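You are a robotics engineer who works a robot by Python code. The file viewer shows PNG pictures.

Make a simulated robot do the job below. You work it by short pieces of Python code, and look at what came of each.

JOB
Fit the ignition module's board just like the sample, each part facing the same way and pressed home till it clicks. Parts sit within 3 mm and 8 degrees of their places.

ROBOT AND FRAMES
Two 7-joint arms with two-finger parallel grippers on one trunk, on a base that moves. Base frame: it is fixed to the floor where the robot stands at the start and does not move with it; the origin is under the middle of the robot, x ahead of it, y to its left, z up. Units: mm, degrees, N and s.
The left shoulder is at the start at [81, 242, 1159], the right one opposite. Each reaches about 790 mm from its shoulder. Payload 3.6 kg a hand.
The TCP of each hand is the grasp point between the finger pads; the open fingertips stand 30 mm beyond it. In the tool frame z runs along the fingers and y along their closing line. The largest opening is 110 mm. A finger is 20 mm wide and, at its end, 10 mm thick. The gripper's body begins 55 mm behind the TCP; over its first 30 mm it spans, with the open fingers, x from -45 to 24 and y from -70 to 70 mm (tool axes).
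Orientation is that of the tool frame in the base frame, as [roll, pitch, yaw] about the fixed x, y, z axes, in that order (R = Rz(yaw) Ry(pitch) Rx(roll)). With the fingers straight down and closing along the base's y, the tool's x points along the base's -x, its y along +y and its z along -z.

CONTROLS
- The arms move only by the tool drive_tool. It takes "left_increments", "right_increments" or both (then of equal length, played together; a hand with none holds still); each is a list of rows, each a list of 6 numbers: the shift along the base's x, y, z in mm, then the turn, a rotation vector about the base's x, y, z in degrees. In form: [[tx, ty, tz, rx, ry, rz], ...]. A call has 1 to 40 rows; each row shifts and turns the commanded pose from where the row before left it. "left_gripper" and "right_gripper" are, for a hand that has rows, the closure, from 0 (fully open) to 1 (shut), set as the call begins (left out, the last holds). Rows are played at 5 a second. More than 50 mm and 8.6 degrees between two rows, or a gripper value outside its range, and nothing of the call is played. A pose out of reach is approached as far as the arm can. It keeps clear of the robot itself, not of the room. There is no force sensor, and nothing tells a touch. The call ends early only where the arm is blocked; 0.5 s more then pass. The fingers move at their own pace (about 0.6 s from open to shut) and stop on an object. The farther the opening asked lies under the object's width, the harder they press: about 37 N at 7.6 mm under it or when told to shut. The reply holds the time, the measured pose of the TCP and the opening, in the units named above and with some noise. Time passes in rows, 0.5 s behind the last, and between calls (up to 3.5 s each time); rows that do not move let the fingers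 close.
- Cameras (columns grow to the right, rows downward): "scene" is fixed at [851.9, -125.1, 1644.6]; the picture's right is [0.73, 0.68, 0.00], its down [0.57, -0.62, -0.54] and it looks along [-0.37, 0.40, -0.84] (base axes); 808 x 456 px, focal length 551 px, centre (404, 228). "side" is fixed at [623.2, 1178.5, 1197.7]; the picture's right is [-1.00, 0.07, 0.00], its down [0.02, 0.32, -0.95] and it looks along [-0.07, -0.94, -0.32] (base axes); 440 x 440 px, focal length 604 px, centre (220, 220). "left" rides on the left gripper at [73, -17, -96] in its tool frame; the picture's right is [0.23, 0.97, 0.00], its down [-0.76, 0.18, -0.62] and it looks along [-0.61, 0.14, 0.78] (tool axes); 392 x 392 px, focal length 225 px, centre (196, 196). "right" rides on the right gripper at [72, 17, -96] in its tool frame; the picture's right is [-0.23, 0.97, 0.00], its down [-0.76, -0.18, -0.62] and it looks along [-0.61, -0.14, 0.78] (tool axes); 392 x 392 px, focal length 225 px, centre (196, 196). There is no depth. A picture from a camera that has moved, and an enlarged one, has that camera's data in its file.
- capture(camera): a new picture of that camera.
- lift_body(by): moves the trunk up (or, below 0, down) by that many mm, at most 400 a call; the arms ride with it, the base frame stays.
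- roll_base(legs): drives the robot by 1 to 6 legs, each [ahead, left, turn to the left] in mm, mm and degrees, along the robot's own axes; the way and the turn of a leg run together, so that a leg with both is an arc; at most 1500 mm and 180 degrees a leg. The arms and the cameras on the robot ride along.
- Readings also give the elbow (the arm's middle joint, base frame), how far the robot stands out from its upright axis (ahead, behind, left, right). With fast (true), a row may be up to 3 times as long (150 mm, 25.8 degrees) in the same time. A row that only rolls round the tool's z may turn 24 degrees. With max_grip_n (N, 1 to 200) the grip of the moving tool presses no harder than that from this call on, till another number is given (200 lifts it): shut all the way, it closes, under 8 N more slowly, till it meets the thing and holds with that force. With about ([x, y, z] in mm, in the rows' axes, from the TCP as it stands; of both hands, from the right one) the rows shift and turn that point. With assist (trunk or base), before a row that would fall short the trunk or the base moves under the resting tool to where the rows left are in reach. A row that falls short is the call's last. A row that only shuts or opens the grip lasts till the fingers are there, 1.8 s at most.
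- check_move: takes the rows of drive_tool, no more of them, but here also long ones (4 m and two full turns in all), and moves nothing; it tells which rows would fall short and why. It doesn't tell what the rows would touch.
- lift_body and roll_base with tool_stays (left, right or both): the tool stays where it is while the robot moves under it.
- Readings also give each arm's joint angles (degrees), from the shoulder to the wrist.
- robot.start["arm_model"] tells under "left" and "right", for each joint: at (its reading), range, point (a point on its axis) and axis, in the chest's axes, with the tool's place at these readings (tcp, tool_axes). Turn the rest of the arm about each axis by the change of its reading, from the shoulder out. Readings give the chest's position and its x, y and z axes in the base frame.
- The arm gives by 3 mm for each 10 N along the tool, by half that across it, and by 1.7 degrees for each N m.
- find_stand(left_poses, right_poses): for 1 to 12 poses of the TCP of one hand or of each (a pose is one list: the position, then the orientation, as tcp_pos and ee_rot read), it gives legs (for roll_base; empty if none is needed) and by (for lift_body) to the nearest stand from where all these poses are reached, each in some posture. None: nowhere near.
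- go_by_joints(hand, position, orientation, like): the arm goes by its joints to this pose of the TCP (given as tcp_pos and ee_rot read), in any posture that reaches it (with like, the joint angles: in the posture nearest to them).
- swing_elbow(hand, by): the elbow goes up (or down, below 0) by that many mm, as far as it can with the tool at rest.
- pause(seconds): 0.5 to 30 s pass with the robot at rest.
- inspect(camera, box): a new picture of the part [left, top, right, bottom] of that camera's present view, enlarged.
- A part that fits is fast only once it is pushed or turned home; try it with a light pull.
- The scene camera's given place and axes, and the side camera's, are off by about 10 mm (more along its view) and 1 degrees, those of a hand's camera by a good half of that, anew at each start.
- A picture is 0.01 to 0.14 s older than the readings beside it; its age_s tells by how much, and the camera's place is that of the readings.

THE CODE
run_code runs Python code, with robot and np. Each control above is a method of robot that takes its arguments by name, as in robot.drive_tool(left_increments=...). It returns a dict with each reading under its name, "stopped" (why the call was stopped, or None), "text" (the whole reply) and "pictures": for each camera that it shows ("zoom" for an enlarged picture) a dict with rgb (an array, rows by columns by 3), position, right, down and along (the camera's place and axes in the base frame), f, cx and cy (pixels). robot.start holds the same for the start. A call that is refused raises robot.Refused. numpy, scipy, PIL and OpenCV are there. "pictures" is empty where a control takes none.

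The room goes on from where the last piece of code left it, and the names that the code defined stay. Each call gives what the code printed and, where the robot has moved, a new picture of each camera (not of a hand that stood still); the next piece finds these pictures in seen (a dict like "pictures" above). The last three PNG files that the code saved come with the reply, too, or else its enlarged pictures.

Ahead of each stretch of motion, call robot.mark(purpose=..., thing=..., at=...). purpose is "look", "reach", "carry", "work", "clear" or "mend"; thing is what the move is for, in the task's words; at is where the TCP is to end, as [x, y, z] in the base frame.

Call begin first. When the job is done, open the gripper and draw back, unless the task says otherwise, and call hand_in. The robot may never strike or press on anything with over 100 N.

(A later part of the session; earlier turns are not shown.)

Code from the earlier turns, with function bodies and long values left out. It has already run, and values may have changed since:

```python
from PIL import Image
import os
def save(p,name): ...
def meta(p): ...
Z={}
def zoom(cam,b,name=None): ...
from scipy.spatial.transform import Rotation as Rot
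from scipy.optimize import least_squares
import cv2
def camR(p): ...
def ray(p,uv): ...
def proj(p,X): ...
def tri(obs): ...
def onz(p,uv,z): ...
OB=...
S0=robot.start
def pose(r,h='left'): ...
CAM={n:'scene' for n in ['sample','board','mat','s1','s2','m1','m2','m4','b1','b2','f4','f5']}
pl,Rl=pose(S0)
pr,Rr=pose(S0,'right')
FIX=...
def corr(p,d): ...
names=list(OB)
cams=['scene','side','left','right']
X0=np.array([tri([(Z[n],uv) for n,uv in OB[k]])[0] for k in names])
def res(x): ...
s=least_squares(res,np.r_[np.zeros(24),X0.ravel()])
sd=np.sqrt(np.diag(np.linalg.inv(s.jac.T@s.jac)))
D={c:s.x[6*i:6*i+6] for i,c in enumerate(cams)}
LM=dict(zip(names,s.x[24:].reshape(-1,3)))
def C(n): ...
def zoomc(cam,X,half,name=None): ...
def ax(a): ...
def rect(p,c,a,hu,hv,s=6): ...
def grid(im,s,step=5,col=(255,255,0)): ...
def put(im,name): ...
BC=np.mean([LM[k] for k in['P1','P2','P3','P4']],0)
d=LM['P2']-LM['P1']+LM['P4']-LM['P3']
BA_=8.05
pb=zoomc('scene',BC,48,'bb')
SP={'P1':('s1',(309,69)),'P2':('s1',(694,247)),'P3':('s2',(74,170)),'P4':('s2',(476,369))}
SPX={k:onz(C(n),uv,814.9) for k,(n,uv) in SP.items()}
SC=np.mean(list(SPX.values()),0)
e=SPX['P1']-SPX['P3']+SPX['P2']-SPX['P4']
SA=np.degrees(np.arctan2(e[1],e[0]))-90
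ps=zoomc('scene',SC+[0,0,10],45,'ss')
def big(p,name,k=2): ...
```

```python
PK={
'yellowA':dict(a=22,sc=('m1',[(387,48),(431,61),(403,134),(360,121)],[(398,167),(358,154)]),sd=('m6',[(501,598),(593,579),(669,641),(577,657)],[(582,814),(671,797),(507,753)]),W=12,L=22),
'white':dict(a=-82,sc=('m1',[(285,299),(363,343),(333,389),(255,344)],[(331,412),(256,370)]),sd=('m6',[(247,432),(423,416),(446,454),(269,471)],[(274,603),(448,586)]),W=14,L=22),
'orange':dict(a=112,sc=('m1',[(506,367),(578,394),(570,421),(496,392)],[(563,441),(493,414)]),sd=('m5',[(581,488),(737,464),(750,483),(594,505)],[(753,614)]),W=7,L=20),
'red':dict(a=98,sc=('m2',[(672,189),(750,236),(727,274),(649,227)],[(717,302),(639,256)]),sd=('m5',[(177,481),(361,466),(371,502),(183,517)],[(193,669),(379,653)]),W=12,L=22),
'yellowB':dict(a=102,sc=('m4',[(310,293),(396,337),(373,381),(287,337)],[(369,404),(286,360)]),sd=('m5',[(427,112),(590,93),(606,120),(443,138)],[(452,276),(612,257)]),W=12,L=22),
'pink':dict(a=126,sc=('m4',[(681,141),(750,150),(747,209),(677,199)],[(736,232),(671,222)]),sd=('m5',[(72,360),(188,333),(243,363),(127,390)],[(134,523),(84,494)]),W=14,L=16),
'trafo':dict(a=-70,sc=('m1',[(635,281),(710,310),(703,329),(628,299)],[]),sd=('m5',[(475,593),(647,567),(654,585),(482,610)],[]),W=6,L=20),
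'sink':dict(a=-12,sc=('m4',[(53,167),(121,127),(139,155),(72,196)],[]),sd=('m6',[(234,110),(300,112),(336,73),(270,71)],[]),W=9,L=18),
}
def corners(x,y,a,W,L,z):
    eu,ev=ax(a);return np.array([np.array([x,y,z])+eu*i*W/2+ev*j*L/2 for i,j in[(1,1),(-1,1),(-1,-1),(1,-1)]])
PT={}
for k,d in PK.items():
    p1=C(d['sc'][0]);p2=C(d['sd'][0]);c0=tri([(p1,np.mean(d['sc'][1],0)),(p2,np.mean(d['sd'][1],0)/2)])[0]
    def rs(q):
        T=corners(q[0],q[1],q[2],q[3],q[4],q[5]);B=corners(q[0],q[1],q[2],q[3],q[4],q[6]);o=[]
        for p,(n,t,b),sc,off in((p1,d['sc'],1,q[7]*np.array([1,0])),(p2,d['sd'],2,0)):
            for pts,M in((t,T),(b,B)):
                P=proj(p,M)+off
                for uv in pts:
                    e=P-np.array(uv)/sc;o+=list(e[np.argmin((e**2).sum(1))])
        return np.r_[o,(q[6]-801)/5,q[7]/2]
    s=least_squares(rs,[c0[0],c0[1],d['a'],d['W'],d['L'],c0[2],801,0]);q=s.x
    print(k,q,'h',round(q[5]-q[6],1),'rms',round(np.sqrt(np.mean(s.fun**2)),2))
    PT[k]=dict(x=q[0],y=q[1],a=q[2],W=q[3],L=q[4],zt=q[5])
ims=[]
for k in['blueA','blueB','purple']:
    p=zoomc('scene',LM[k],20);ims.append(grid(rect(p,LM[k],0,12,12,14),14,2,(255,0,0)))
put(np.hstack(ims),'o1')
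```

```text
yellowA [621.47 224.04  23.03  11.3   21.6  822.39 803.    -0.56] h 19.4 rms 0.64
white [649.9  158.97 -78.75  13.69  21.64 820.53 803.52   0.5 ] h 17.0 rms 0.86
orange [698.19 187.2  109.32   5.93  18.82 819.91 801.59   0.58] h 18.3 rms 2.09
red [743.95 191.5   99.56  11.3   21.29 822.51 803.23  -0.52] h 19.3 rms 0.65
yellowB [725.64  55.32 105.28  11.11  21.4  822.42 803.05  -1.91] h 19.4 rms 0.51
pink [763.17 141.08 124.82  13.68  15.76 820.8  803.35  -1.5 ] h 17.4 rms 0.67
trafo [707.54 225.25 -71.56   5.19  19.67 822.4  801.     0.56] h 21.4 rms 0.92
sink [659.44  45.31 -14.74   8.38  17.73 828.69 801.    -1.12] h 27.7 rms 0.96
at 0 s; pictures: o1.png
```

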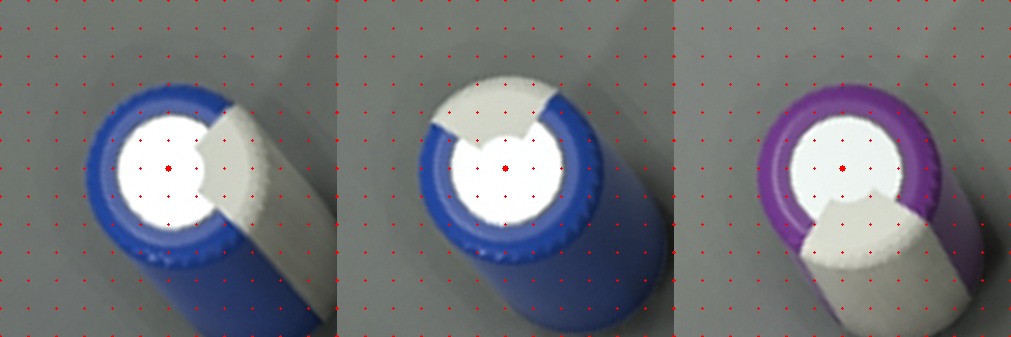

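```python
for k,a in[('blueA',-92),('blueB',12),('purple',17)]:
    PT[k]=dict(x=LM[k][0]+.1,y=LM[k][1]-.2,a=a,W=12.8,L=12.8,zt=824.7)   # local +v carries the stripe (purple: -v)
SK={'white':(-1,3),'orange':(-1,0),'pink':(-1,-3),'blueA':(0,3),'trafo':(0,1),'purple':(0,-1),'blueB':(0,-3),'yellowA':(1,3),'sink':(1,1),'red':(1,-1),'yellowB':(1,-3)}
def sock(k):
    eu,ev=ax(BA_);return BC+eu*32.75*SK[k][0]+ev*18.36*SK[k][1]
R0=np.diag([-1.,1,-1])
def Rpsi(psi): return Rot.from_euler('z',psi,degrees=True).as_matrix()@R0
def P6(x,y,z,psi): return [float(x),float(y),float(z),180.,0.,float((psi+360)%360-180)]
PSI={'sink':(-14.7,8),'trafo':(-71.6,8),'white':(-78.8,8),'pink':(-55,-172),'yellowA':(-67,-82),'red':(9.6,-82),'yellowB':(15,-82),'orange':(19,-82),'blueA':(-92,8),'blueB':(12,8),'purple':(17,8)}
g=[P6(PT[k]['x'],PT[k]['y'],841,PSI[k][0]) for k in PSI];pp=[P6(*sock(k)[:2],845,PSI[k][1]) for k in PSI]
print(robot.find_stand(left_poses=g)['text']);print(robot.find_stand(left_poses=pp)['text'])
cur=np.r_[pl,0]
for k in PSI:
    a=np.array([PT[k]['x'],PT[k]['y'],841,PSI[k][0]]);b=np.r_[sock(k)[:2],850,PSI[k][1]]
    rows=[[*(a-cur)[:3],0,0,(a-cur)[3]],[*(b-a)[:3],0,0,(b-a)[3]]]
    print(k,robot.check_move(left_increments=[[float(x) for x in r] for r in rows])['text'])
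```

```text
legs: [[225.0, 0.0, 0.0]]
by: 0.0
legs: [[75.0, 75.0, 0.0]]
by: -100.0
sink left hand would fall short: row 1, 2 (row 1: the arm is stretched; short by 25.0 mm and 1.0 degrees; the last pose is in reach with the trunk moved by -150.0 mm; with assist the robot looks for a place from which the rows are in reach)
trafo left hand would fall short: row 1, 2 (row 1: the arm is stretched; short by 43.0 mm and 7.0 degrees; another posture of the arm reaches the last pose; with assist the robot looks for a place from which the rows are in reach)
white every row is in reach
pink left hand would fall short: row 1, 2 (row 1: the arm is stretched; short by 113.0 mm and 12.0 degrees; another posture of the arm reaches the last pose; with assist the robot looks for a place from which the rows are in reach)
yellowA left hand would fall short: row 2 (row 2: the arm is stretched; short by 60.0 mm and 4.0 degrees; the last pose is in reach with the trunk moved by -200.0 mm; with assist the robot looks for a place from which the rows are in reach)
red left hand would fall short: row 1, 2 (row 1: the arm is stretched; short by 85.0 mm and 2.0 degrees; the last pose is in reach with the trunk moved by -150.0 mm; with assist the robot looks for a place from which the rows are in reach)
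yellowB left hand would fall short: row 1, 2 (row 1: the arm is stretched; short by 93.0 mm and 2.0 degrees; the last pose is in reach with the trunk moved by -150.0 mm; with assist the robot looks for a place from which the rows are in reach)
orange left hand would fall short: row 1, 2 (row 1: the arm is stretched; short by 35.0 mm and 1.0 degrees; another posture of the arm reaches the last pose; with assist the robot looks for a place from which the rows are in reach)
blueA every row is in reach
blueB every row is in reach
purple left hand would fall short: row 1, 2 (row 1: the arm is stretched; short by 71.0 mm and 3.0 degrees; another posture of the arm reaches the last pose; with assist the robot looks for a place from which the rows are in reach)
at 0 s; pictures: scene, side
```

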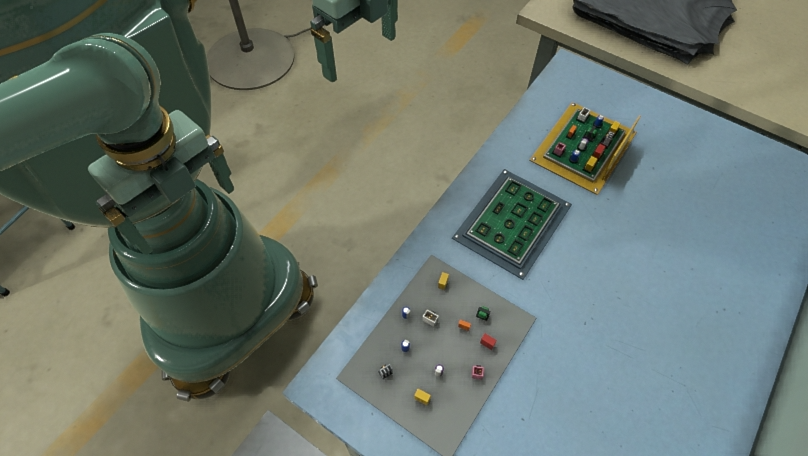

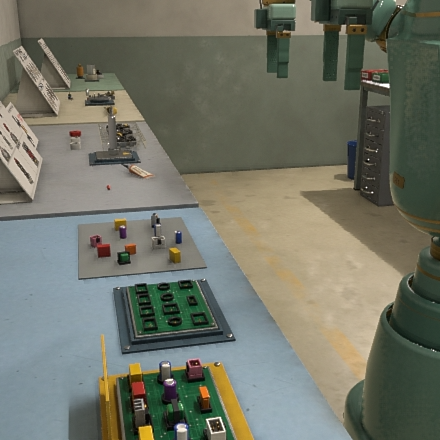

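```python
ps0=corr(S0['pictures']['scene'],D['scene'])
print('edge',onz(ps0,(285,393),801),onz(ps0,(559,46),801),'wheels',onz(ps0,(312,290),50),onz(ps0,(190,393),50),'basefront',onz(ps0,(298,285),150),onz(ps0,(262,345),150))
def toRobot(P,stand):
    x,y,h=stand[:3];c,s_=np.cos(np.radians(h)),np.sin(np.radians(h));dx,dy=P[0]-x,P[1]-y
    return np.array([c*dx+s_*dy,-s_*dx+c*dy,P[2]-stand[3],P[3]-h])
def test(stand,ks=PSI,verbose=False):
    bad=[]
    for k in ks:
        a=np.array([PT[k]['x'],PT[k]['y'],841,PSI[k][0]]);b=np.r_[sock(k)[:2],845,PSI[k][1]]
        w=[np.r_[pl,0],toRobot([660,100,900,-14],stand),toRobot([630,410,900,8],stand),toRobot(a+[0,0,50,0],stand),toRobot(a,stand),toRobot(a+[0,0,50,0],stand),toRobot(b+[0,0,50,0],stand),toRobot(b,stand)]
        rows=[[float(v) for v in[*(q-p)[:3],0,0,(q-p)[3]]] for p,q in zip(w[:-1],w[1:])]
        t=robot.check_move(left_increments=rows)['text']
        if 'every row' not in t: bad.append((k,t[26:130]))
    return bad
for st in[(170,0,-20,0),(200,30,-20,0),(150,0,-20,-80),(200,0,0,-50),(200,0,-10,-50)]:
    print(st)
    for b in test(st): print('   ',b)
```

```text
edge [565.06 -81.85 801.  ] [420.41 864.94 801.  ] wheels [123.62 232.55  50.  ] [ 110.2  -227.44   50.  ] basefront [125.91 192.37 150.  ] [193.51  -2.11 150.  ]
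(170, 0, -20, 0)
(200, 30, -20, 0)
(150, 0, -20, -80)
(200, 0, 0, -50)
    ('sink', ': row 3, 5 (row 3: the arm would meet the other arm; short by 17.0 mm and 1.0 degrees; another posture o')
(200, 0, -10, -50)
at 0 s; pictures: scene, side
```

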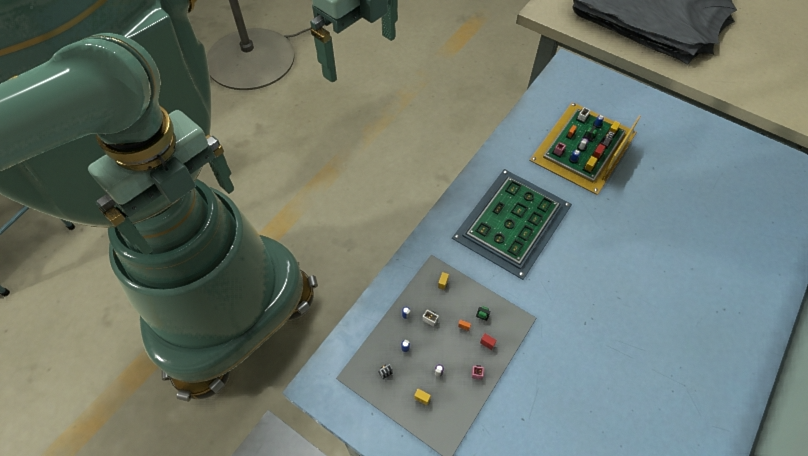

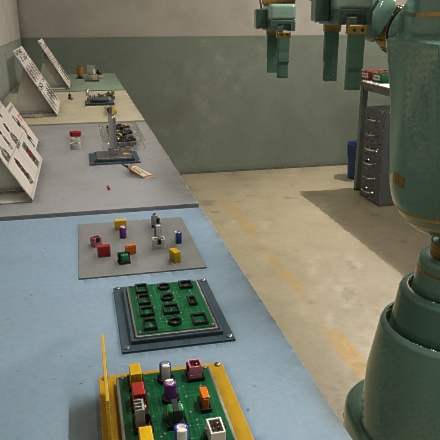

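```python
robot.mark(purpose='reach',thing='heat sink part on the mat',at=[659,45,842])
r=robot.roll_base(legs=[[175,40,-20]]);print(r['text']);last=r
```

```text
t: 2.8
left_tcp_pos: [630.1, 160.9, 1131.6]
left_ee_rot: [-180.0, 0.0, 160.1]
left_finger_gap: 109.8
left_joint angles: [131.4, 67.1, -92.9, 122.6, 163.9, -132.8, 107.5]
left_elbow: [549.3, 423.9, 1236.7]
right_tcp_pos: [550.7, -164.8, 1116.0]
right_ee_rot: [-179.9, 0.0, 160.1]
right_finger_gap: 109.8
right_joint angles: [129.3, 20.0, -96.1, 104.7, -95.6, 105.8, -130.9]
right_elbow: [395.7, -408.3, 1305.9]
trunk travel left (down, up): [-275.0, 488.0]
robot x, y, heading: [178.5, 13.0, -19.9]
stands out: [469.0, 315.0, 584.0, 377.0]
chest position: [235.5, -11.7, 1162.3]
chest axes: [[0.9265, -0.3353, -0.1707], [0.3402, 0.9403, -0.0005], [0.1607, -0.0576, 0.9853]]
at 3 s; pictures: scene, right, left, side
```

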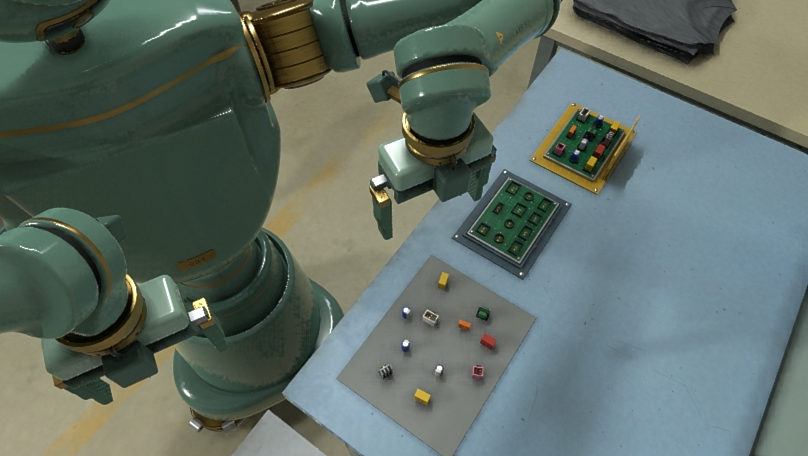

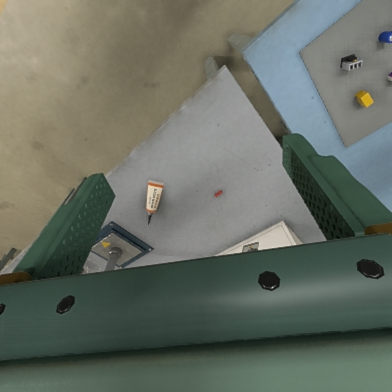

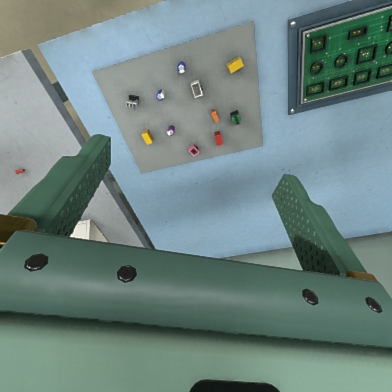

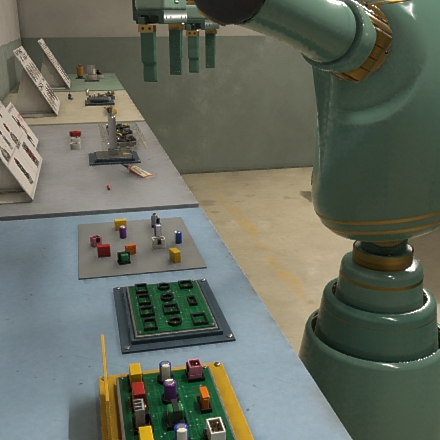

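```python
POSE={0:(pl,Rl)};STOP={n:0 for n in CAM}
POSE[1]=pose(last)
def zz(cam,b,name,stop):
    Z[name]=robot.inspect(camera=cam,box=b)['pictures']['zoom'];CAM[name]=cam;STOP[name]=stop;return Z[name]
def wire(im,p,k,sc=1,col=(255,0,255),q=None):
    q=q or PT[k]
    if k in('blueA','blueB','purple'):
        t=np.linspace(0,2*np.pi,13)[:-1];P=np.c_[q['x']+3.9*np.cos(t),q['y']+3.9*np.sin(t),q['zt']+0*t]
    else: P=corners(q['x'],q['y'],q['a'],q['W'],q['L'],q['zt'])
    for u in proj(p,P)*sc: cv2.circle(im,(int(round((u[0]-.5)*16)),int(round((u[1]-.5)*16))),24,col,-1,cv2.LINE_AA,4)
def up(p,k=2): return cv2.resize(np.asarray(p['rgb']).astype(np.uint8),None,fx=k,fy=k,interpolation=cv2.INTER_CUBIC)
zz('left',[118,38,250,170],'l1a',1);zz('left',[278,5,392,119],'l1b',1)
im=up(C('l1a'),2)
for k in PT: wire(im,C('l1a'),k,2)
put(im,'o1');put(up(C('l1b')),'o2')
print({k:proj(C('l1b'),LM[k])*2 for k in['B3','B4','P3','P4']})
zz('scene',[360,195,420,255],'f6',1);zz('side',[130,25,200,95],'f7',1)
put(np.hstack([up(Z['f6'],1)[:440,204:604],up(Z['f7'],1)]),'o3')
p1,R1=POSE[1]
for X in[(10,-54.9,30),(-10,-54.9,30),(10,54.9,30),(-10,54.9,30)]: print(X,proj(C('f6'),p1+R1@X)-[204,0],proj(C('f7'),p1+R1@X)+[400,0])
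print(meta(Z['l1a']),R1.T@(np.array(Z['l1a']['position'])-p1),Rl.T@(np.array(Z['b4']['position'])-pl))
```

```text
{'B3': array([124.39, 121.14]), 'B4': array([114.37, 724.48]), 'P3': array([226.94, 198.61]), 'P4': array([204.3 , 644.88])}
(10, -54.9, 30) [164.66 221.56] [720.95 313.09]
(-10, -54.9, 30) [222.02 319.57] [651.91 311.5 ]
(10, 54.9, 30) [771.95 -38.54] [577.75 354.68]
(-10, 54.9, 30) [835.51  51.93] [502.14 352.7 ]
{'position': [556.5, 167.3, 1227.2], 'right': [0.1173, 0.9931, -0.0019], 'down': [0.7772, -0.0906, 0.6227], 'along': [0.6182, -0.0745, -0.7825], 'f': 668.6, 'cx': 231.6, 'cy': 469.2, 'age_s': 0.045, 'rgb': (392, 392, 3)} [ 71.38 -19.03 -95.6 ] [ 73.06 -16.45 -95.3 ]
at 3 s; pictures: o1.png, o2.png, o3.png
```

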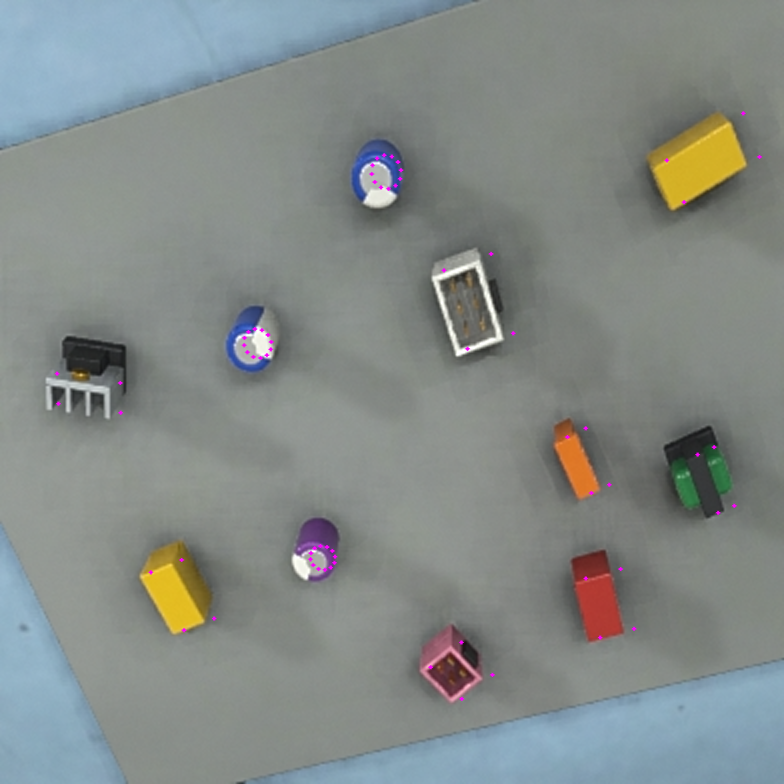

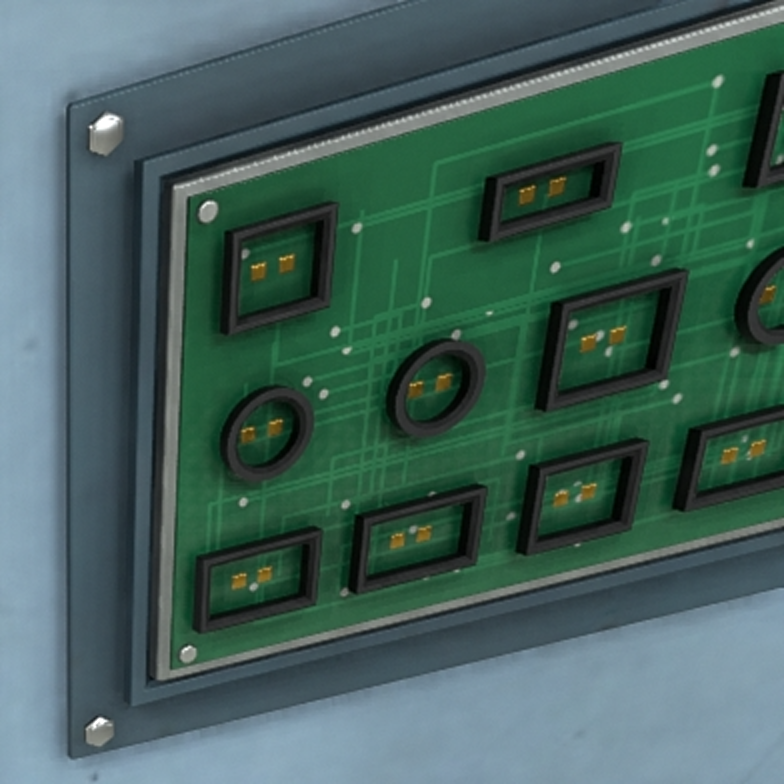

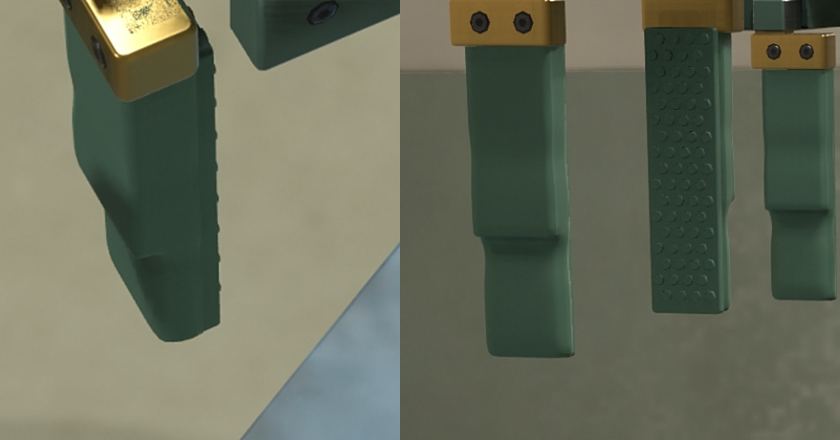

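```python
LOG=[]
CMD=np.array([630.1,160.9,1131.8,-19.9])
def rows_for(way,start,v=42,w=7.8,ease=True):
    "smooth rows through waypoints (x,y,z,psi)"
    P=np.array([start]+list(way),float);d=np.diff(P,axis=0)
    L=np.maximum(np.linalg.norm(d[:,:3],axis=1)/v,np.abs(d[:,3])/w);L=np.maximum(L,1e-6);T=np.r_[0,np.cumsum(L)]
    if ease and T[-1]>1.5:
        n=int(np.ceil(T[-1]+1));wt=np.ones(n);wt[0]=.55;wt[-1]=.45
    else: n=int(np.ceil(T[-1]));wt=np.ones(n)
    s=np.r_[0,np.cumsum(wt)]/wt.sum()*T[-1]
    Q=np.stack([np.interp(s,T,P[:,i]) for i in range(4)],1);e=np.diff(Q,axis=0)
    return [[float(a),float(b),float(c),0.,0.,float(g)] for a,b,c,g in e]
def drive(rows,gap=None,**kw):
    global CMD,last
    if gap is not None: kw['left_gripper']=float(np.clip(1-gap/110,0,1))
    r=robot.drive_tool(left_increments=rows,**kw);s=np.sum(rows,0);CMD=CMD+[s[0],s[1],s[2],s[5]];last=r
    p,R=pose(r);e=Rot.from_matrix(R@Rpsi(CMD[3]).T).as_rotvec(degrees=True)
    LOG.append((CMD.copy(),p,e,r['left_finger_gap'],r['right_tcp_pos'],r['t']))
    print('t',r['t'],'cmd',CMD,'meas-cmd',p-CMD[:3],'rot',e,'gap',r['left_finger_gap'],'stopped',r['stopped'])
    return r
def go(*way,gap=None,v=42,w=7.8,ease=True,**kw): return drive(rows_for(way,CMD,v,w,ease),gap,**kw)
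robot.mark(purpose='reach',thing='heat sink part on the mat',at=[657,46,842])
r=go([657,48,905,-14.7],[657,46,874,-14.7],gap=33);print(r['text'])
```

```text
t 5.0 cmd [657.   46.  874.  -14.7] meas-cmd [ 1.9  0.7 -0.4] rot [ 0.03  0.1  -0.1 ] gap 33.0 stopped None
t: 5.0
left_tcp_pos: [658.9, 46.7, 873.6]
left_ee_rot: [180.0, -0.1, 165.2]
left_finger_gap: 33.0
left_joint angles: [89.9, 47.4, -96.0, 114.9, 107.6, -97.0, 103.3]
left_elbow: [621.9, 329.3, 1114.8]
right_tcp_pos: [550.7, -165.2, 1115.9]
right_ee_rot: [-179.9, 0.0, 160.1]
right_finger_gap: 109.8
right_joint angles: [129.3, 20.0, -96.1, 104.7, -95.6, 105.8, -130.9]
right_elbow: [396.0, -408.1, 1305.0]
left joints allow a turn about the tool's z of: [280.0, -70.0]
trunk travel left (down, up): [-275.0, 488.0]
robot x, y, heading: [178.3, 13.0, -19.9]
stands out: [493.0, 316.0, 516.0, 377.0]
chest position: [235.4, -12.1, 1162.2]
chest axes: [[0.9266, -0.335, -0.1709], [0.34, 0.9404, -0.0001], [0.1608, -0.058, 0.9853]]
at 5 s; pictures: scene, left, side
```

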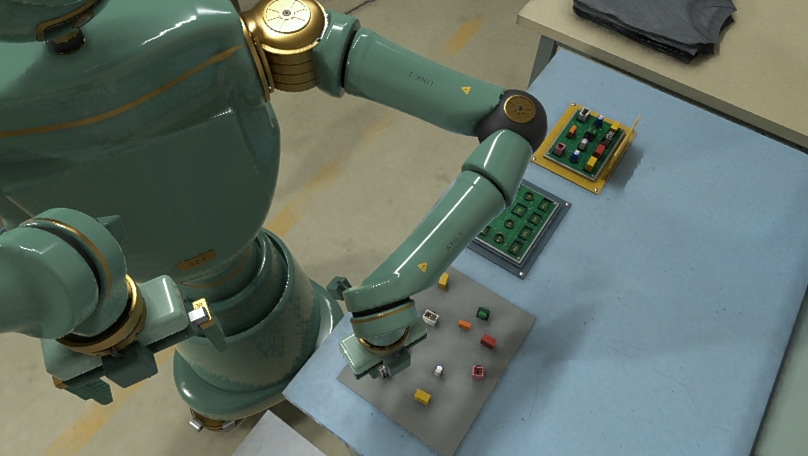

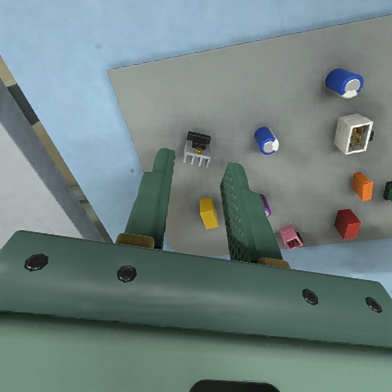

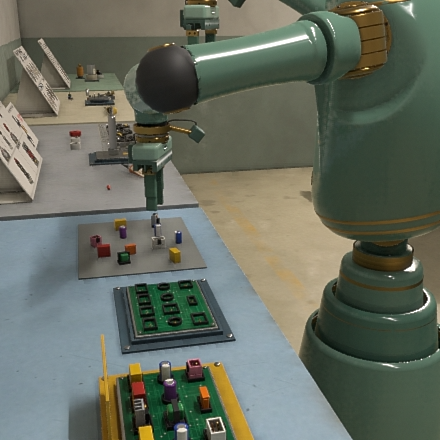

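```python
POSE[2]=pose(last)
zz('left',[150,115,250,215],'l2a',2);zz('left',[315,55,392,132],'l2b',2);zz('left',[262,110,392,240],'l2c',2);zz('left',[180,175,310,305],'l2d',2);zz('side',[130,185,185,240],'f8',2)
put(np.hstack([up(Z['l2a']),up(Z['l2b'])]),'o1');put(np.hstack([up(Z['l2c']),up(Z['l2d'])]),'o2');put(up(Z['f8']),'o3')
for n in['b4','l1a','l2a']:
    p,R=POSE[STOP[n]];print(R.T@(np.array(Z[n]['position'])-p),Rot.from_matrix(R.T@camR(Z[n])).as_rotvec(degrees=True))
```

```text
[ 73.06 -16.45 -95.3 ] [-32.37 -25.86  73.87]
[ 71.38 -19.03 -95.6 ] [-32.41 -25.85  73.7 ]
[ 71.94 -18.03 -95.27] [-32.53 -25.96  73.81]
at 5 s; pictures: o1.png, o2.png, o3.png
```

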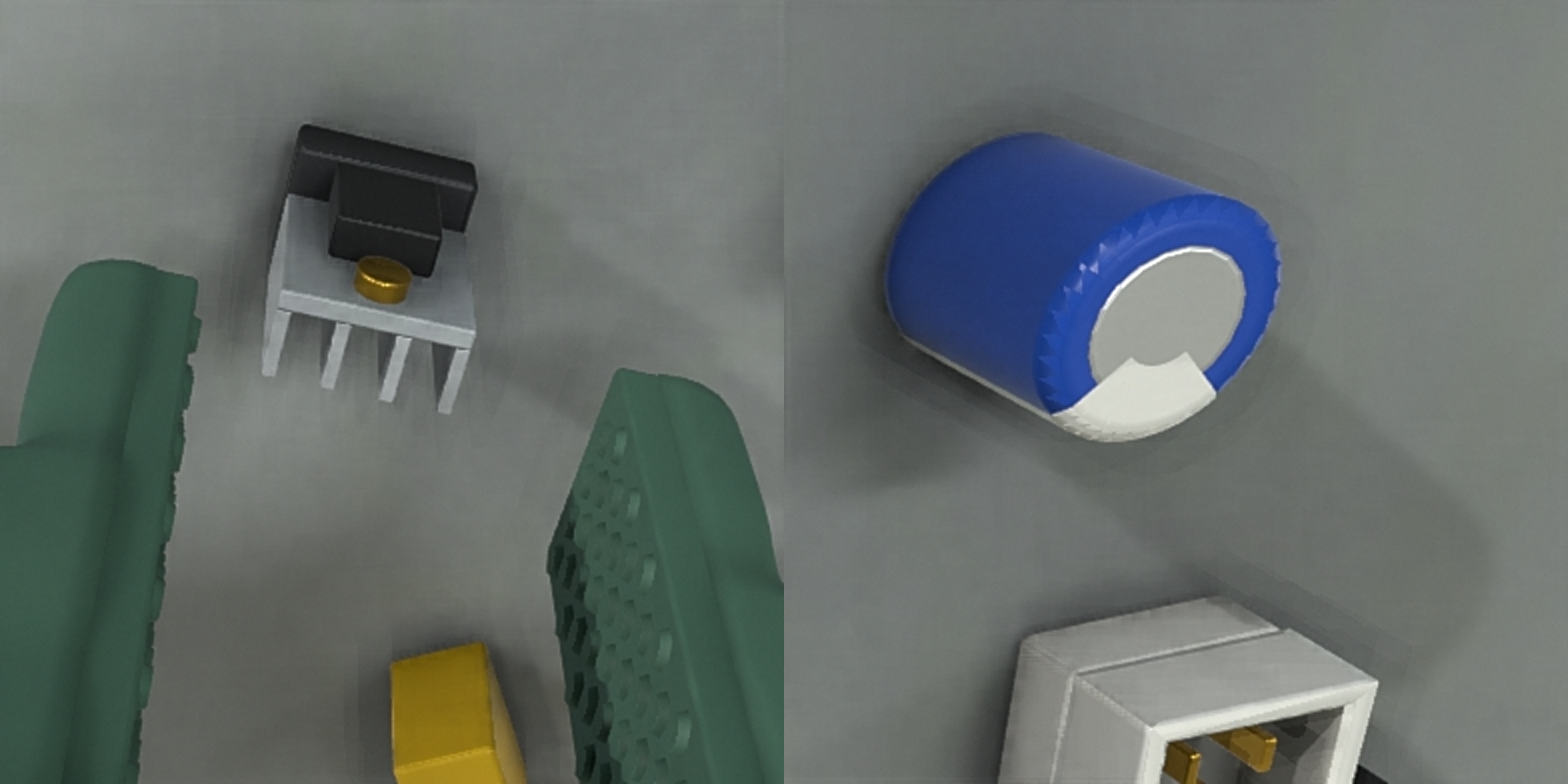

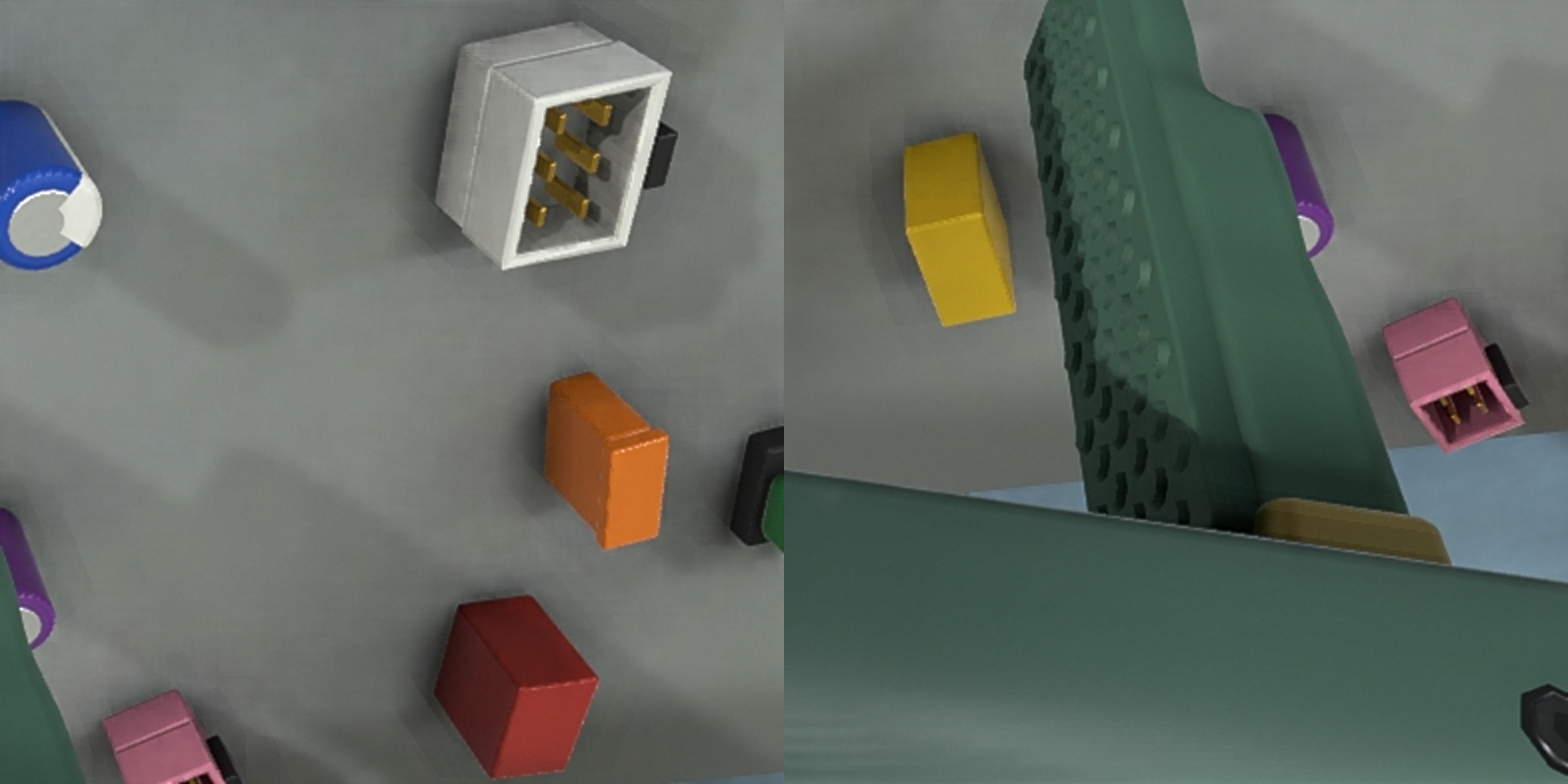

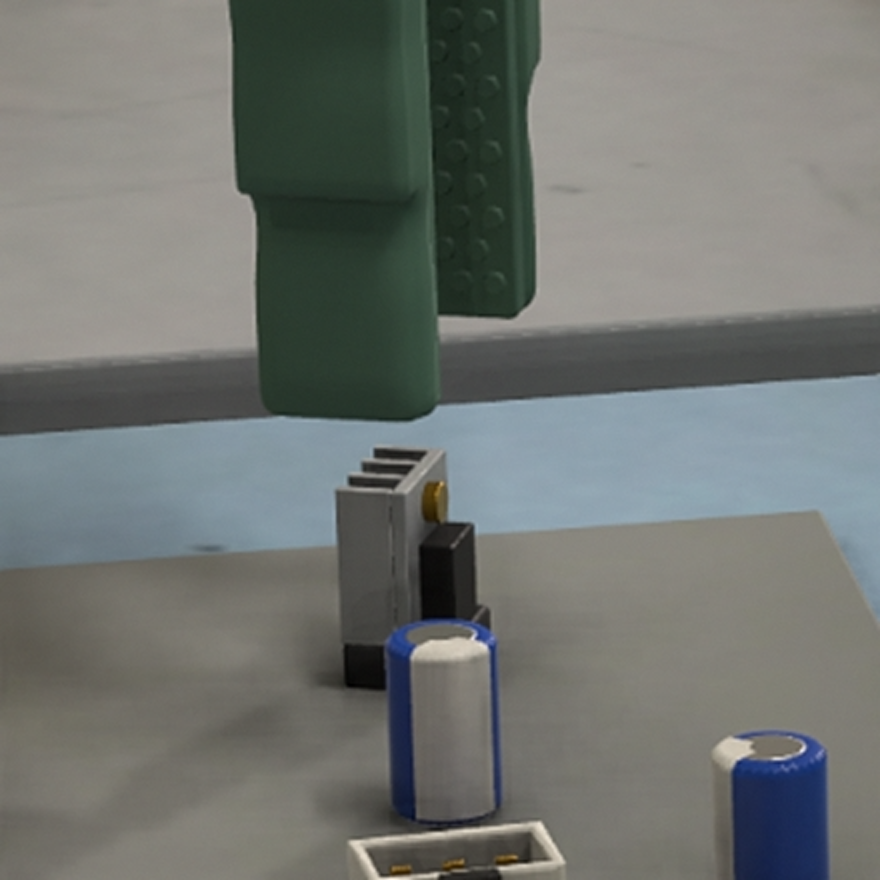

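```python
HE_R=Rot.from_rotvec(np.radians([-32.44,-25.89,73.79])).as_matrix();HE_t=np.array([72.5,-17.3,-95.5])
GAP={0:109.8,1:109.8,2:33.0}
def rv(d): return Rot.from_rotvec(np.radians(d)).as_matrix()
def handcam(p,he,pos,R):
    q=dict(p);Rc=R@HE_R@rv(he[3:]);q['position']=pos+R@(HE_t+he[:3]);q['right'],q['down'],q['along']=Rc.T;return q
BOX=[k for k in PK]
O_lm=[(n,k,uv,1.0) for k in OB for n,uv in OB[k] if n!='r1' and not(k=='B4' and n=='b2' and False)]
h=lambda L,dx=0:[((a-dx)/2,b/2) for a,b in L]
for n,dd in {'l1a':{'blueA':(376,178),'blueB':(251,347),'purple':(315,560)},'l1b':{'B3':(105,134),'B4':(98,731),'P3':(208,211),'P4':(188,654)},'l2b':{'blueA':(383,323)},'l2c':{'blueB':(43,224)}}.items():
    for k,uv in dd.items(): O_lm.append((n,k,(uv[0]/2,uv[1]/2),1.0 if n!='l2b' else 2))
O_box=[]
for k,d in PK.items():
    if k!='orange': O_box+=[(d['sc'][0],k,'t',d['sc'][1]),(d['sc'][0],k,'b',d['sc'][2]),(d['sd'][0],k,'t',h(d['sd'][1])),(d['sd'][0],k,'b',h(d['sd'][2]))]
    else: O_box+=[(d['sc'][0],k,'t',[(506,367),(578,394)]),(d['sd'][0],k,'t',h(d['sd'][1]))]
O_box+=[('l1a','white','t',h([(433,276),(481,261),(504,340),(457,357)])),('l1a','yellowA','t',h([(652,173),(729,121),(747,161),(670,210)])),('l1a','sink','t',h([(47,377),(112,389),(109,417),(47,409)])),
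('l1a','yellowB','t',h([(141,577),(171,566),(205,622),(173,635)])),('l1a','red','t',h([(575,583),(610,575),(624,634),(590,641)])),('l1a','pink','t',h([(420,672),(452,648),(483,678),(451,702)])),('l1a','orange','t',h([(556,438),(574,434),(599,492),(581,499)])),
('l2a','sink','t',h([(281,289),(476,331),(451,414),(262,374)])),('l2b','white','t',h([(363,727),(595,682)])),
('l2c','white','t',h([(535,99),(672,71),(626,246),(502,270)])),('l2c','orange','t',h([(609,449),(669,434),(659,539),(605,550)])),('l2c','red','t',h([(518,687),(598,679),(564,769),(493,778)])),
('l2c','white','b',h([(463,45),(577,21),(436,203)])),('l2c','red','b',h([(458,604),(531,594),(434,693)])),
('l2d','yellowB','t',h([(123,229),(198,211),(232,311),(159,327)])),('l2d','yellowB','b',h([(120,148),(191,132)])),('l2d','pink','t',h([(628,408),(709,373),(740,423),(664,453)])),
('f8','sink','t',h([(336,488),(403,491),(446,450),(374,447)]))]
O_f=[('f1',(238,85),1,-1),('f1',(239,190),-1,-1),('f2',(113,54),1,1),('f2',(65,140),-1,1),('f4',(516,178),1,1),('f4',(563,208),-1,1),('f4',(288,404),-1,-1),('f3',(247,274),-1,-1),('f3',(293,274),1,-1),
('f6',(423,323),-1,-1),('f7',(321,313),1,-1),('f7',(252,312),-1,-1),('l2a',(98.5,139),1,-1),('l2a',(309,184),1,1),('l2a',(274,281.5),-1,1),('f8',(258.5,158.5),1,-1)]
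V={'scene':D['scene'].copy(),'side':D['side'].copy(),'he':np.zeros(6),'fing':np.array([10.,0.]),'zm':np.array([803.])}
for k in LM: V['L'+k]=LM[k].copy()
for k in BOX: V['Q'+k]=np.array([PT[k][j] for j in['x','y','a','W','L','zt']])
for i in POSE: V['E%d'%i]=np.zeros(6)
def spose(V,i):
    e=V['E%d'%i];return POSE[i][0]+e[:3],rv(e[3:])@POSE[i][1]
def camV(V,n):
    return handcam(Z[n],V['he'],*spose(V,STOP[n])) if CAM[n]=='left' else corr(Z[n],V[CAM[n]])
EXTRA=[]
def resV(V,show=False):
    Cc={};o=[]
    def cc(n):
        if n not in Cc: Cc[n]=camV(V,n)
        return Cc[n]
    def add(tag,e):
        e=np.ravel(e);o.extend(e)
        if show and len(e) and np.abs(e).max()>2.2: print(tag,e)
    for n,k,uv,sg in O_lm: add((n,k),(proj(cc(n),V['L'+k])-uv)/sg/(1.5 if k[0] in'BS' else 1))
    for n,k,w,pts in O_box:
        if not pts: continue
        q=V['Q'+k];P=proj(cc(n),corners(*q[:5],q[5] if w=='t' else V['zm'][0]))
        e=P[None]-np.array(pts)[:,None];add((n,k,w),e[np.arange(len(pts)),(e**2).sum(2).argmin(1)]/1.2)
    for n,uv,i,j in O_f:
        p,R=spose(V,STOP[n]);add((n,'f'),(proj(cc(n),p+R@[i*V['fing'][0],j*(GAP[STOP[n]]/2+V['fing'][1]),30])-uv)/2)
    for c in('scene','side'): add(c,V[c]/[7,7,12,.7,.7,.7])
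    add('he',V['he']/[4,4,6,.5,.5,.5]);add('fing',(V['fing']-[10,0])/.5)
    for k in V:
        if k[0]=='E': add(k,V[k]/[.6,.6,.5,.08,.08,.08])
    for g in (['B1','B2','B3','B4'],['P1','P2','P3','P4'],['S1','S3','S4'],['blueA','blueB','purple']):
        z=np.array([V['L'+k][2] for k in g]);add(g,(z-z.mean())/.1)
    for f in EXTRA: f(V,cc,add)
    return np.array(o)
def solveV():
    global V
    ks=list(V);ix=np.cumsum([0]+[len(V[k]) for k in ks]);un=lambda x:{k:x[a:b] for k,a,b in zip(ks,ix[:-1],ix[1:])}
    s=least_squares(lambda x:resV(un(x)),np.concatenate([V[k] for k in ks]),loss='soft_l1',f_scale=1.5,x_scale='jac',max_nfev=30)
    V=un(s.x);SD=un(np.sqrt(np.diag(np.linalg.pinv(s.jac.T@s.jac))));print('cost',s.cost,len(s.fun));resV(V,True)
    D['scene'],D['side']=V['scene'],V['side'];return SD
SD=solveV()
for k in V: print(k,V[k],SD[k])
```

```text
cost 81.529954034978 482
('b4', 'P2') [-1.14  2.69]
('m1', 'white', 'b') [-0.63  2.51 -2.12  1.18]
('m5', 'trafo', 't') [-0.53  0.34 -2.59  0.55 -0.45 -0.46  1.33 -0.16]
('l1a', 'orange', 't') [-0.56  2.44  0.42 -0.08  0.27 -0.85 -0.54  0.21]
scene [ -0.27  -1.98 -10.25  -0.82   0.03  -0.38] [1.72 1.44 1.51 0.1  0.12 0.1 ]
side [ 2.42 -2.55 -1.15  0.11  0.28  0.23] [2.03 1.64 2.26 0.08 0.11 0.07]
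he [ 3.17 -2.9  -0.08 -0.18  0.39 -0.19] [0.38 0.31 0.4  0.09 0.11 0.1 ]
fing [9.74 0.9 ] [0.16 0.17]
zm [803.17] [0.64]
LB1 [554.05 487.93 805.69] [0.87 1.   0.77]
LB2 [684.64 506.64 805.69] [0.95 1.1  0.77]
LB3 [579.28 311.95 805.69] [0.69 0.72 0.77]
LB4 [709.75 330.47 805.7 ] [0.8  0.81 0.77]
LP1 [574.86 472.27 815.07] [0.82 0.94 0.73]
LP2 [668.71 485.88 815.05] [0.88 1.01 0.73]
LP3 [594.78 332.95 815.1 ] [0.68 0.7  0.73]
LP4 [688.64 346.28 815.09] [0.75 0.76 0.73]
LblueA [614.72 138.71 824.65] [0.61 0.53 0.63]
LblueB [652.87  96.2  824.64] [0.66 0.53 0.63]
Lpurple [717.49 103.4  824.64] [0.73 0.6  0.63]
LS3 [574.98 553.14 805.45] [1.02 1.26 0.96]
LSblue [635.46 596.02 836.4 ] [1.01 1.24 0.91]
LSpurple [630.2  632.23 836.68] [1.07 1.31 0.93]
LS1 [549.88 729.1  805.44] [1.33 1.7  0.97]
LS4 [705.23 571.87 805.45] [1.17 1.38 0.97]
QyellowA [621.59 224.41  23.18  11.27  21.75 822.4 ] [0.61 0.55 0.47 0.18 0.25 0.62]
Qwhite [650.2  159.5  -78.39  13.92  21.73 820.61] [0.62 0.53 0.36 0.16 0.15 0.6 ]
Qorange [698.54 187.62 110.12   6.67  19.   820.  ] [0.68 0.59 0.78 0.28 0.25 0.62]
Qred [744.1  192.05  99.79  11.3   21.3  822.37] [0.73 0.62 0.44 0.19 0.17 0.63]
QyellowB [725.83  55.59 105.26  11.34  21.43 822.3 ] [0.75 0.58 0.43 0.19 0.17 0.62]
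Qpink [763.3  141.57 124.8   13.74  15.71 820.74] [0.76 0.62 0.54 0.19 0.19 0.64]
Qtrafo [707.78 225.96 -71.26   5.26  19.59 822.39] [0.69 0.62 0.92 0.32 0.24 0.64]
Qsink [659.72  45.46 -14.89   8.66  17.81 828.57] [0.68 0.53 0.49 0.16 0.18 0.6 ]
E0 [ 0.12 -0.28  0.04 -0.   -0.01 -0.05] [0.53 0.56 0.42 0.07 0.07 0.07]
E1 [ 0.64  0.47 -0.06  0.03 -0.    0.08] [0.55 0.5  0.38 0.07 0.06 0.07]
E2 [-0.85 -0.15 -0.02  0.   -0.   -0.02] [0.65 0.52 0.44 0.07 0.07 0.07]
at 5 s; pictures: none, as the robot has not moved
```

```python
def upd():
    global BC,BA_,ZM
    for k in LM: LM[k]=V['L'+k]
    BC=np.mean([LM[k] for k in['P1','P2','P3','P4']],0);e=LM['P1']-LM['P3']+LM['P2']-LM['P4'];BA_=np.degrees(np.arctan2(e[1],e[0]))-90;ZM=V['zm'][0]
    for k in BOX: PT[k]=dict(zip(['x','y','a','W','L','zt'],V['Q'+k]))
    for k in['blueA','blueB','purple']: PT[k].update(x=LM[k][0],y=LM[k][1],zt=LM[k][2])
    print(BC,BA_,ZM)
upd()
c=camV(V,'l2a');b1,b2=onz(c,(150,62),ZM),onz(c,(238.5,82),ZM);eu,ev=ax(PT['sink']['a']);q=np.array([PT['sink']['x'],PT['sink']['y'],ZM]);print((b1-q)@eu,(b1-q)@ev,(b2-q)@eu,(b2-q)@ev)
robot.mark(purpose='reach',thing='heat sink part on the mat',at=[657,46,843])
go([656.3,45.6,843.5,-14.8],v=16)
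drive([[0.]*6],gap=0)
POSE[3]=pose(last);GAP[3]=last['left_finger_gap']
zz('left',[150,130,250,230],'l3a',3);zz('side',[130,195,185,250],'f9',3)
put(np.hstack([up(Z['l3a']),up(Z['f9'])[:784]]),'o1')
```

```text
[631.75 409.35 815.08] 8.128462423116389 803.1744006907898
-9.200577133963671 -8.990145341216625 -9.263155913156433 8.983529886567474
t 6.0 cmd [656.3  45.6 843.5 -14.8] meas-cmd [ 1.2 -0.8 -1.2] rot [ 0. -0. -0.] gap 33.0 stopped None
t 6.9 cmd [656.3  45.6 843.5 -14.8] meas-cmd [ 1.7 -0.9 -0.8] rot [ 0.03  0.1  -0.  ] gap 17.4 stopped None
at 7 s; pictures: scene, left, side, o1.png
```

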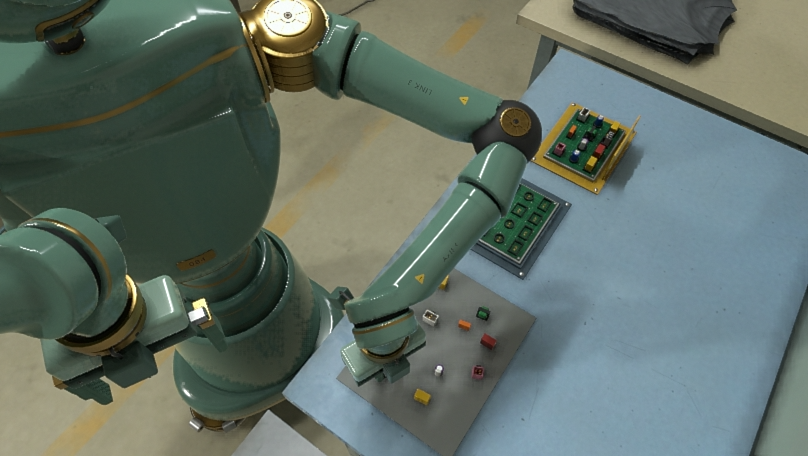

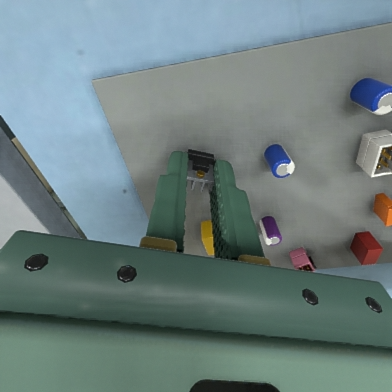

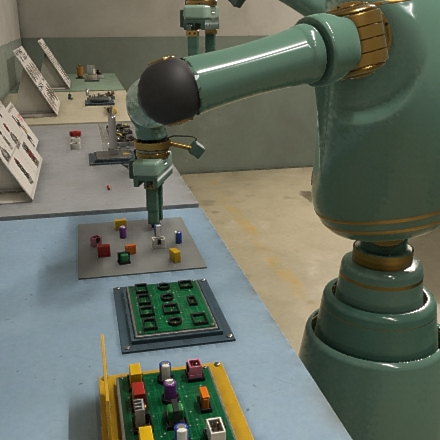

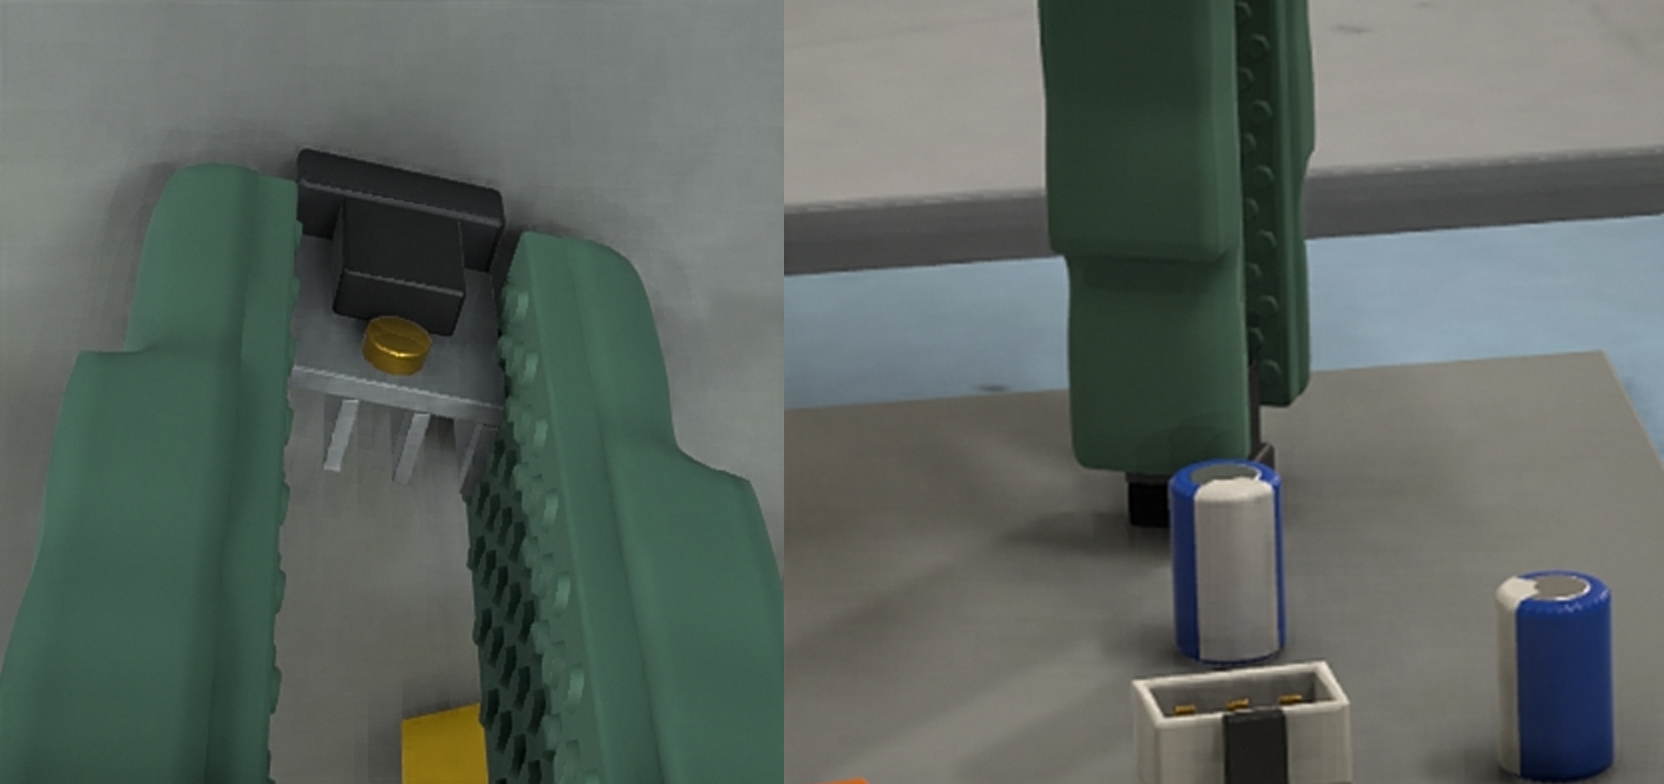

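```python
def arc(a,b,zt,up=.45,n=8):
    "lift, travel, sink: waypoints with rounded corners"
    a=np.array(a,float);b=np.array(b,float);d=np.linalg.norm(b[:2]-a[:2]);f=min(.3,22/d)
    P=[np.r_[a[:2],a[2]+(zt-a[2])*.75,a[3]]]
    m1=a+(b-a)*f;m1[2]=zt;m2=a+(b-a)*(1-f);m2[2]=zt
    P+=[m1,m2,np.r_[b[:2],b[2]+(zt-b[2])*.6,b[3]],b];return P
s_=sock('sink');print(s_)
robot.mark(purpose='carry',thing='heat sink part to its socket on the board',at=[float(s_[0]),float(s_[1]),853.])
go(*arc(CMD,[s_[0]-1.0,s_[1]+.3,865,BA_],892))
POSE[4]=pose(last);GAP[4]=last['left_finger_gap']
zz('left',[150,115,250,215],'l4a',4);zz('left',[70,30,330,290],'l4b',4);zz('side',[118,272,178,332],'f10',4)
put(np.hstack([up(Z['l4a']),up(Z['f10'])[:784]]),'o1');put(up(Z['l4b'],3),'o2')
```

```text
[661.57 432.15 815.08]
t 10.4 cmd [660.57 432.45 865.     8.13] meas-cmd [ 1.83 -1.15 -0.6 ] rot [-0.14  0.28 -0.13] gap 17.4 stopped None
at 10 s; pictures: scene, left, side, o1.png, o2.png
```

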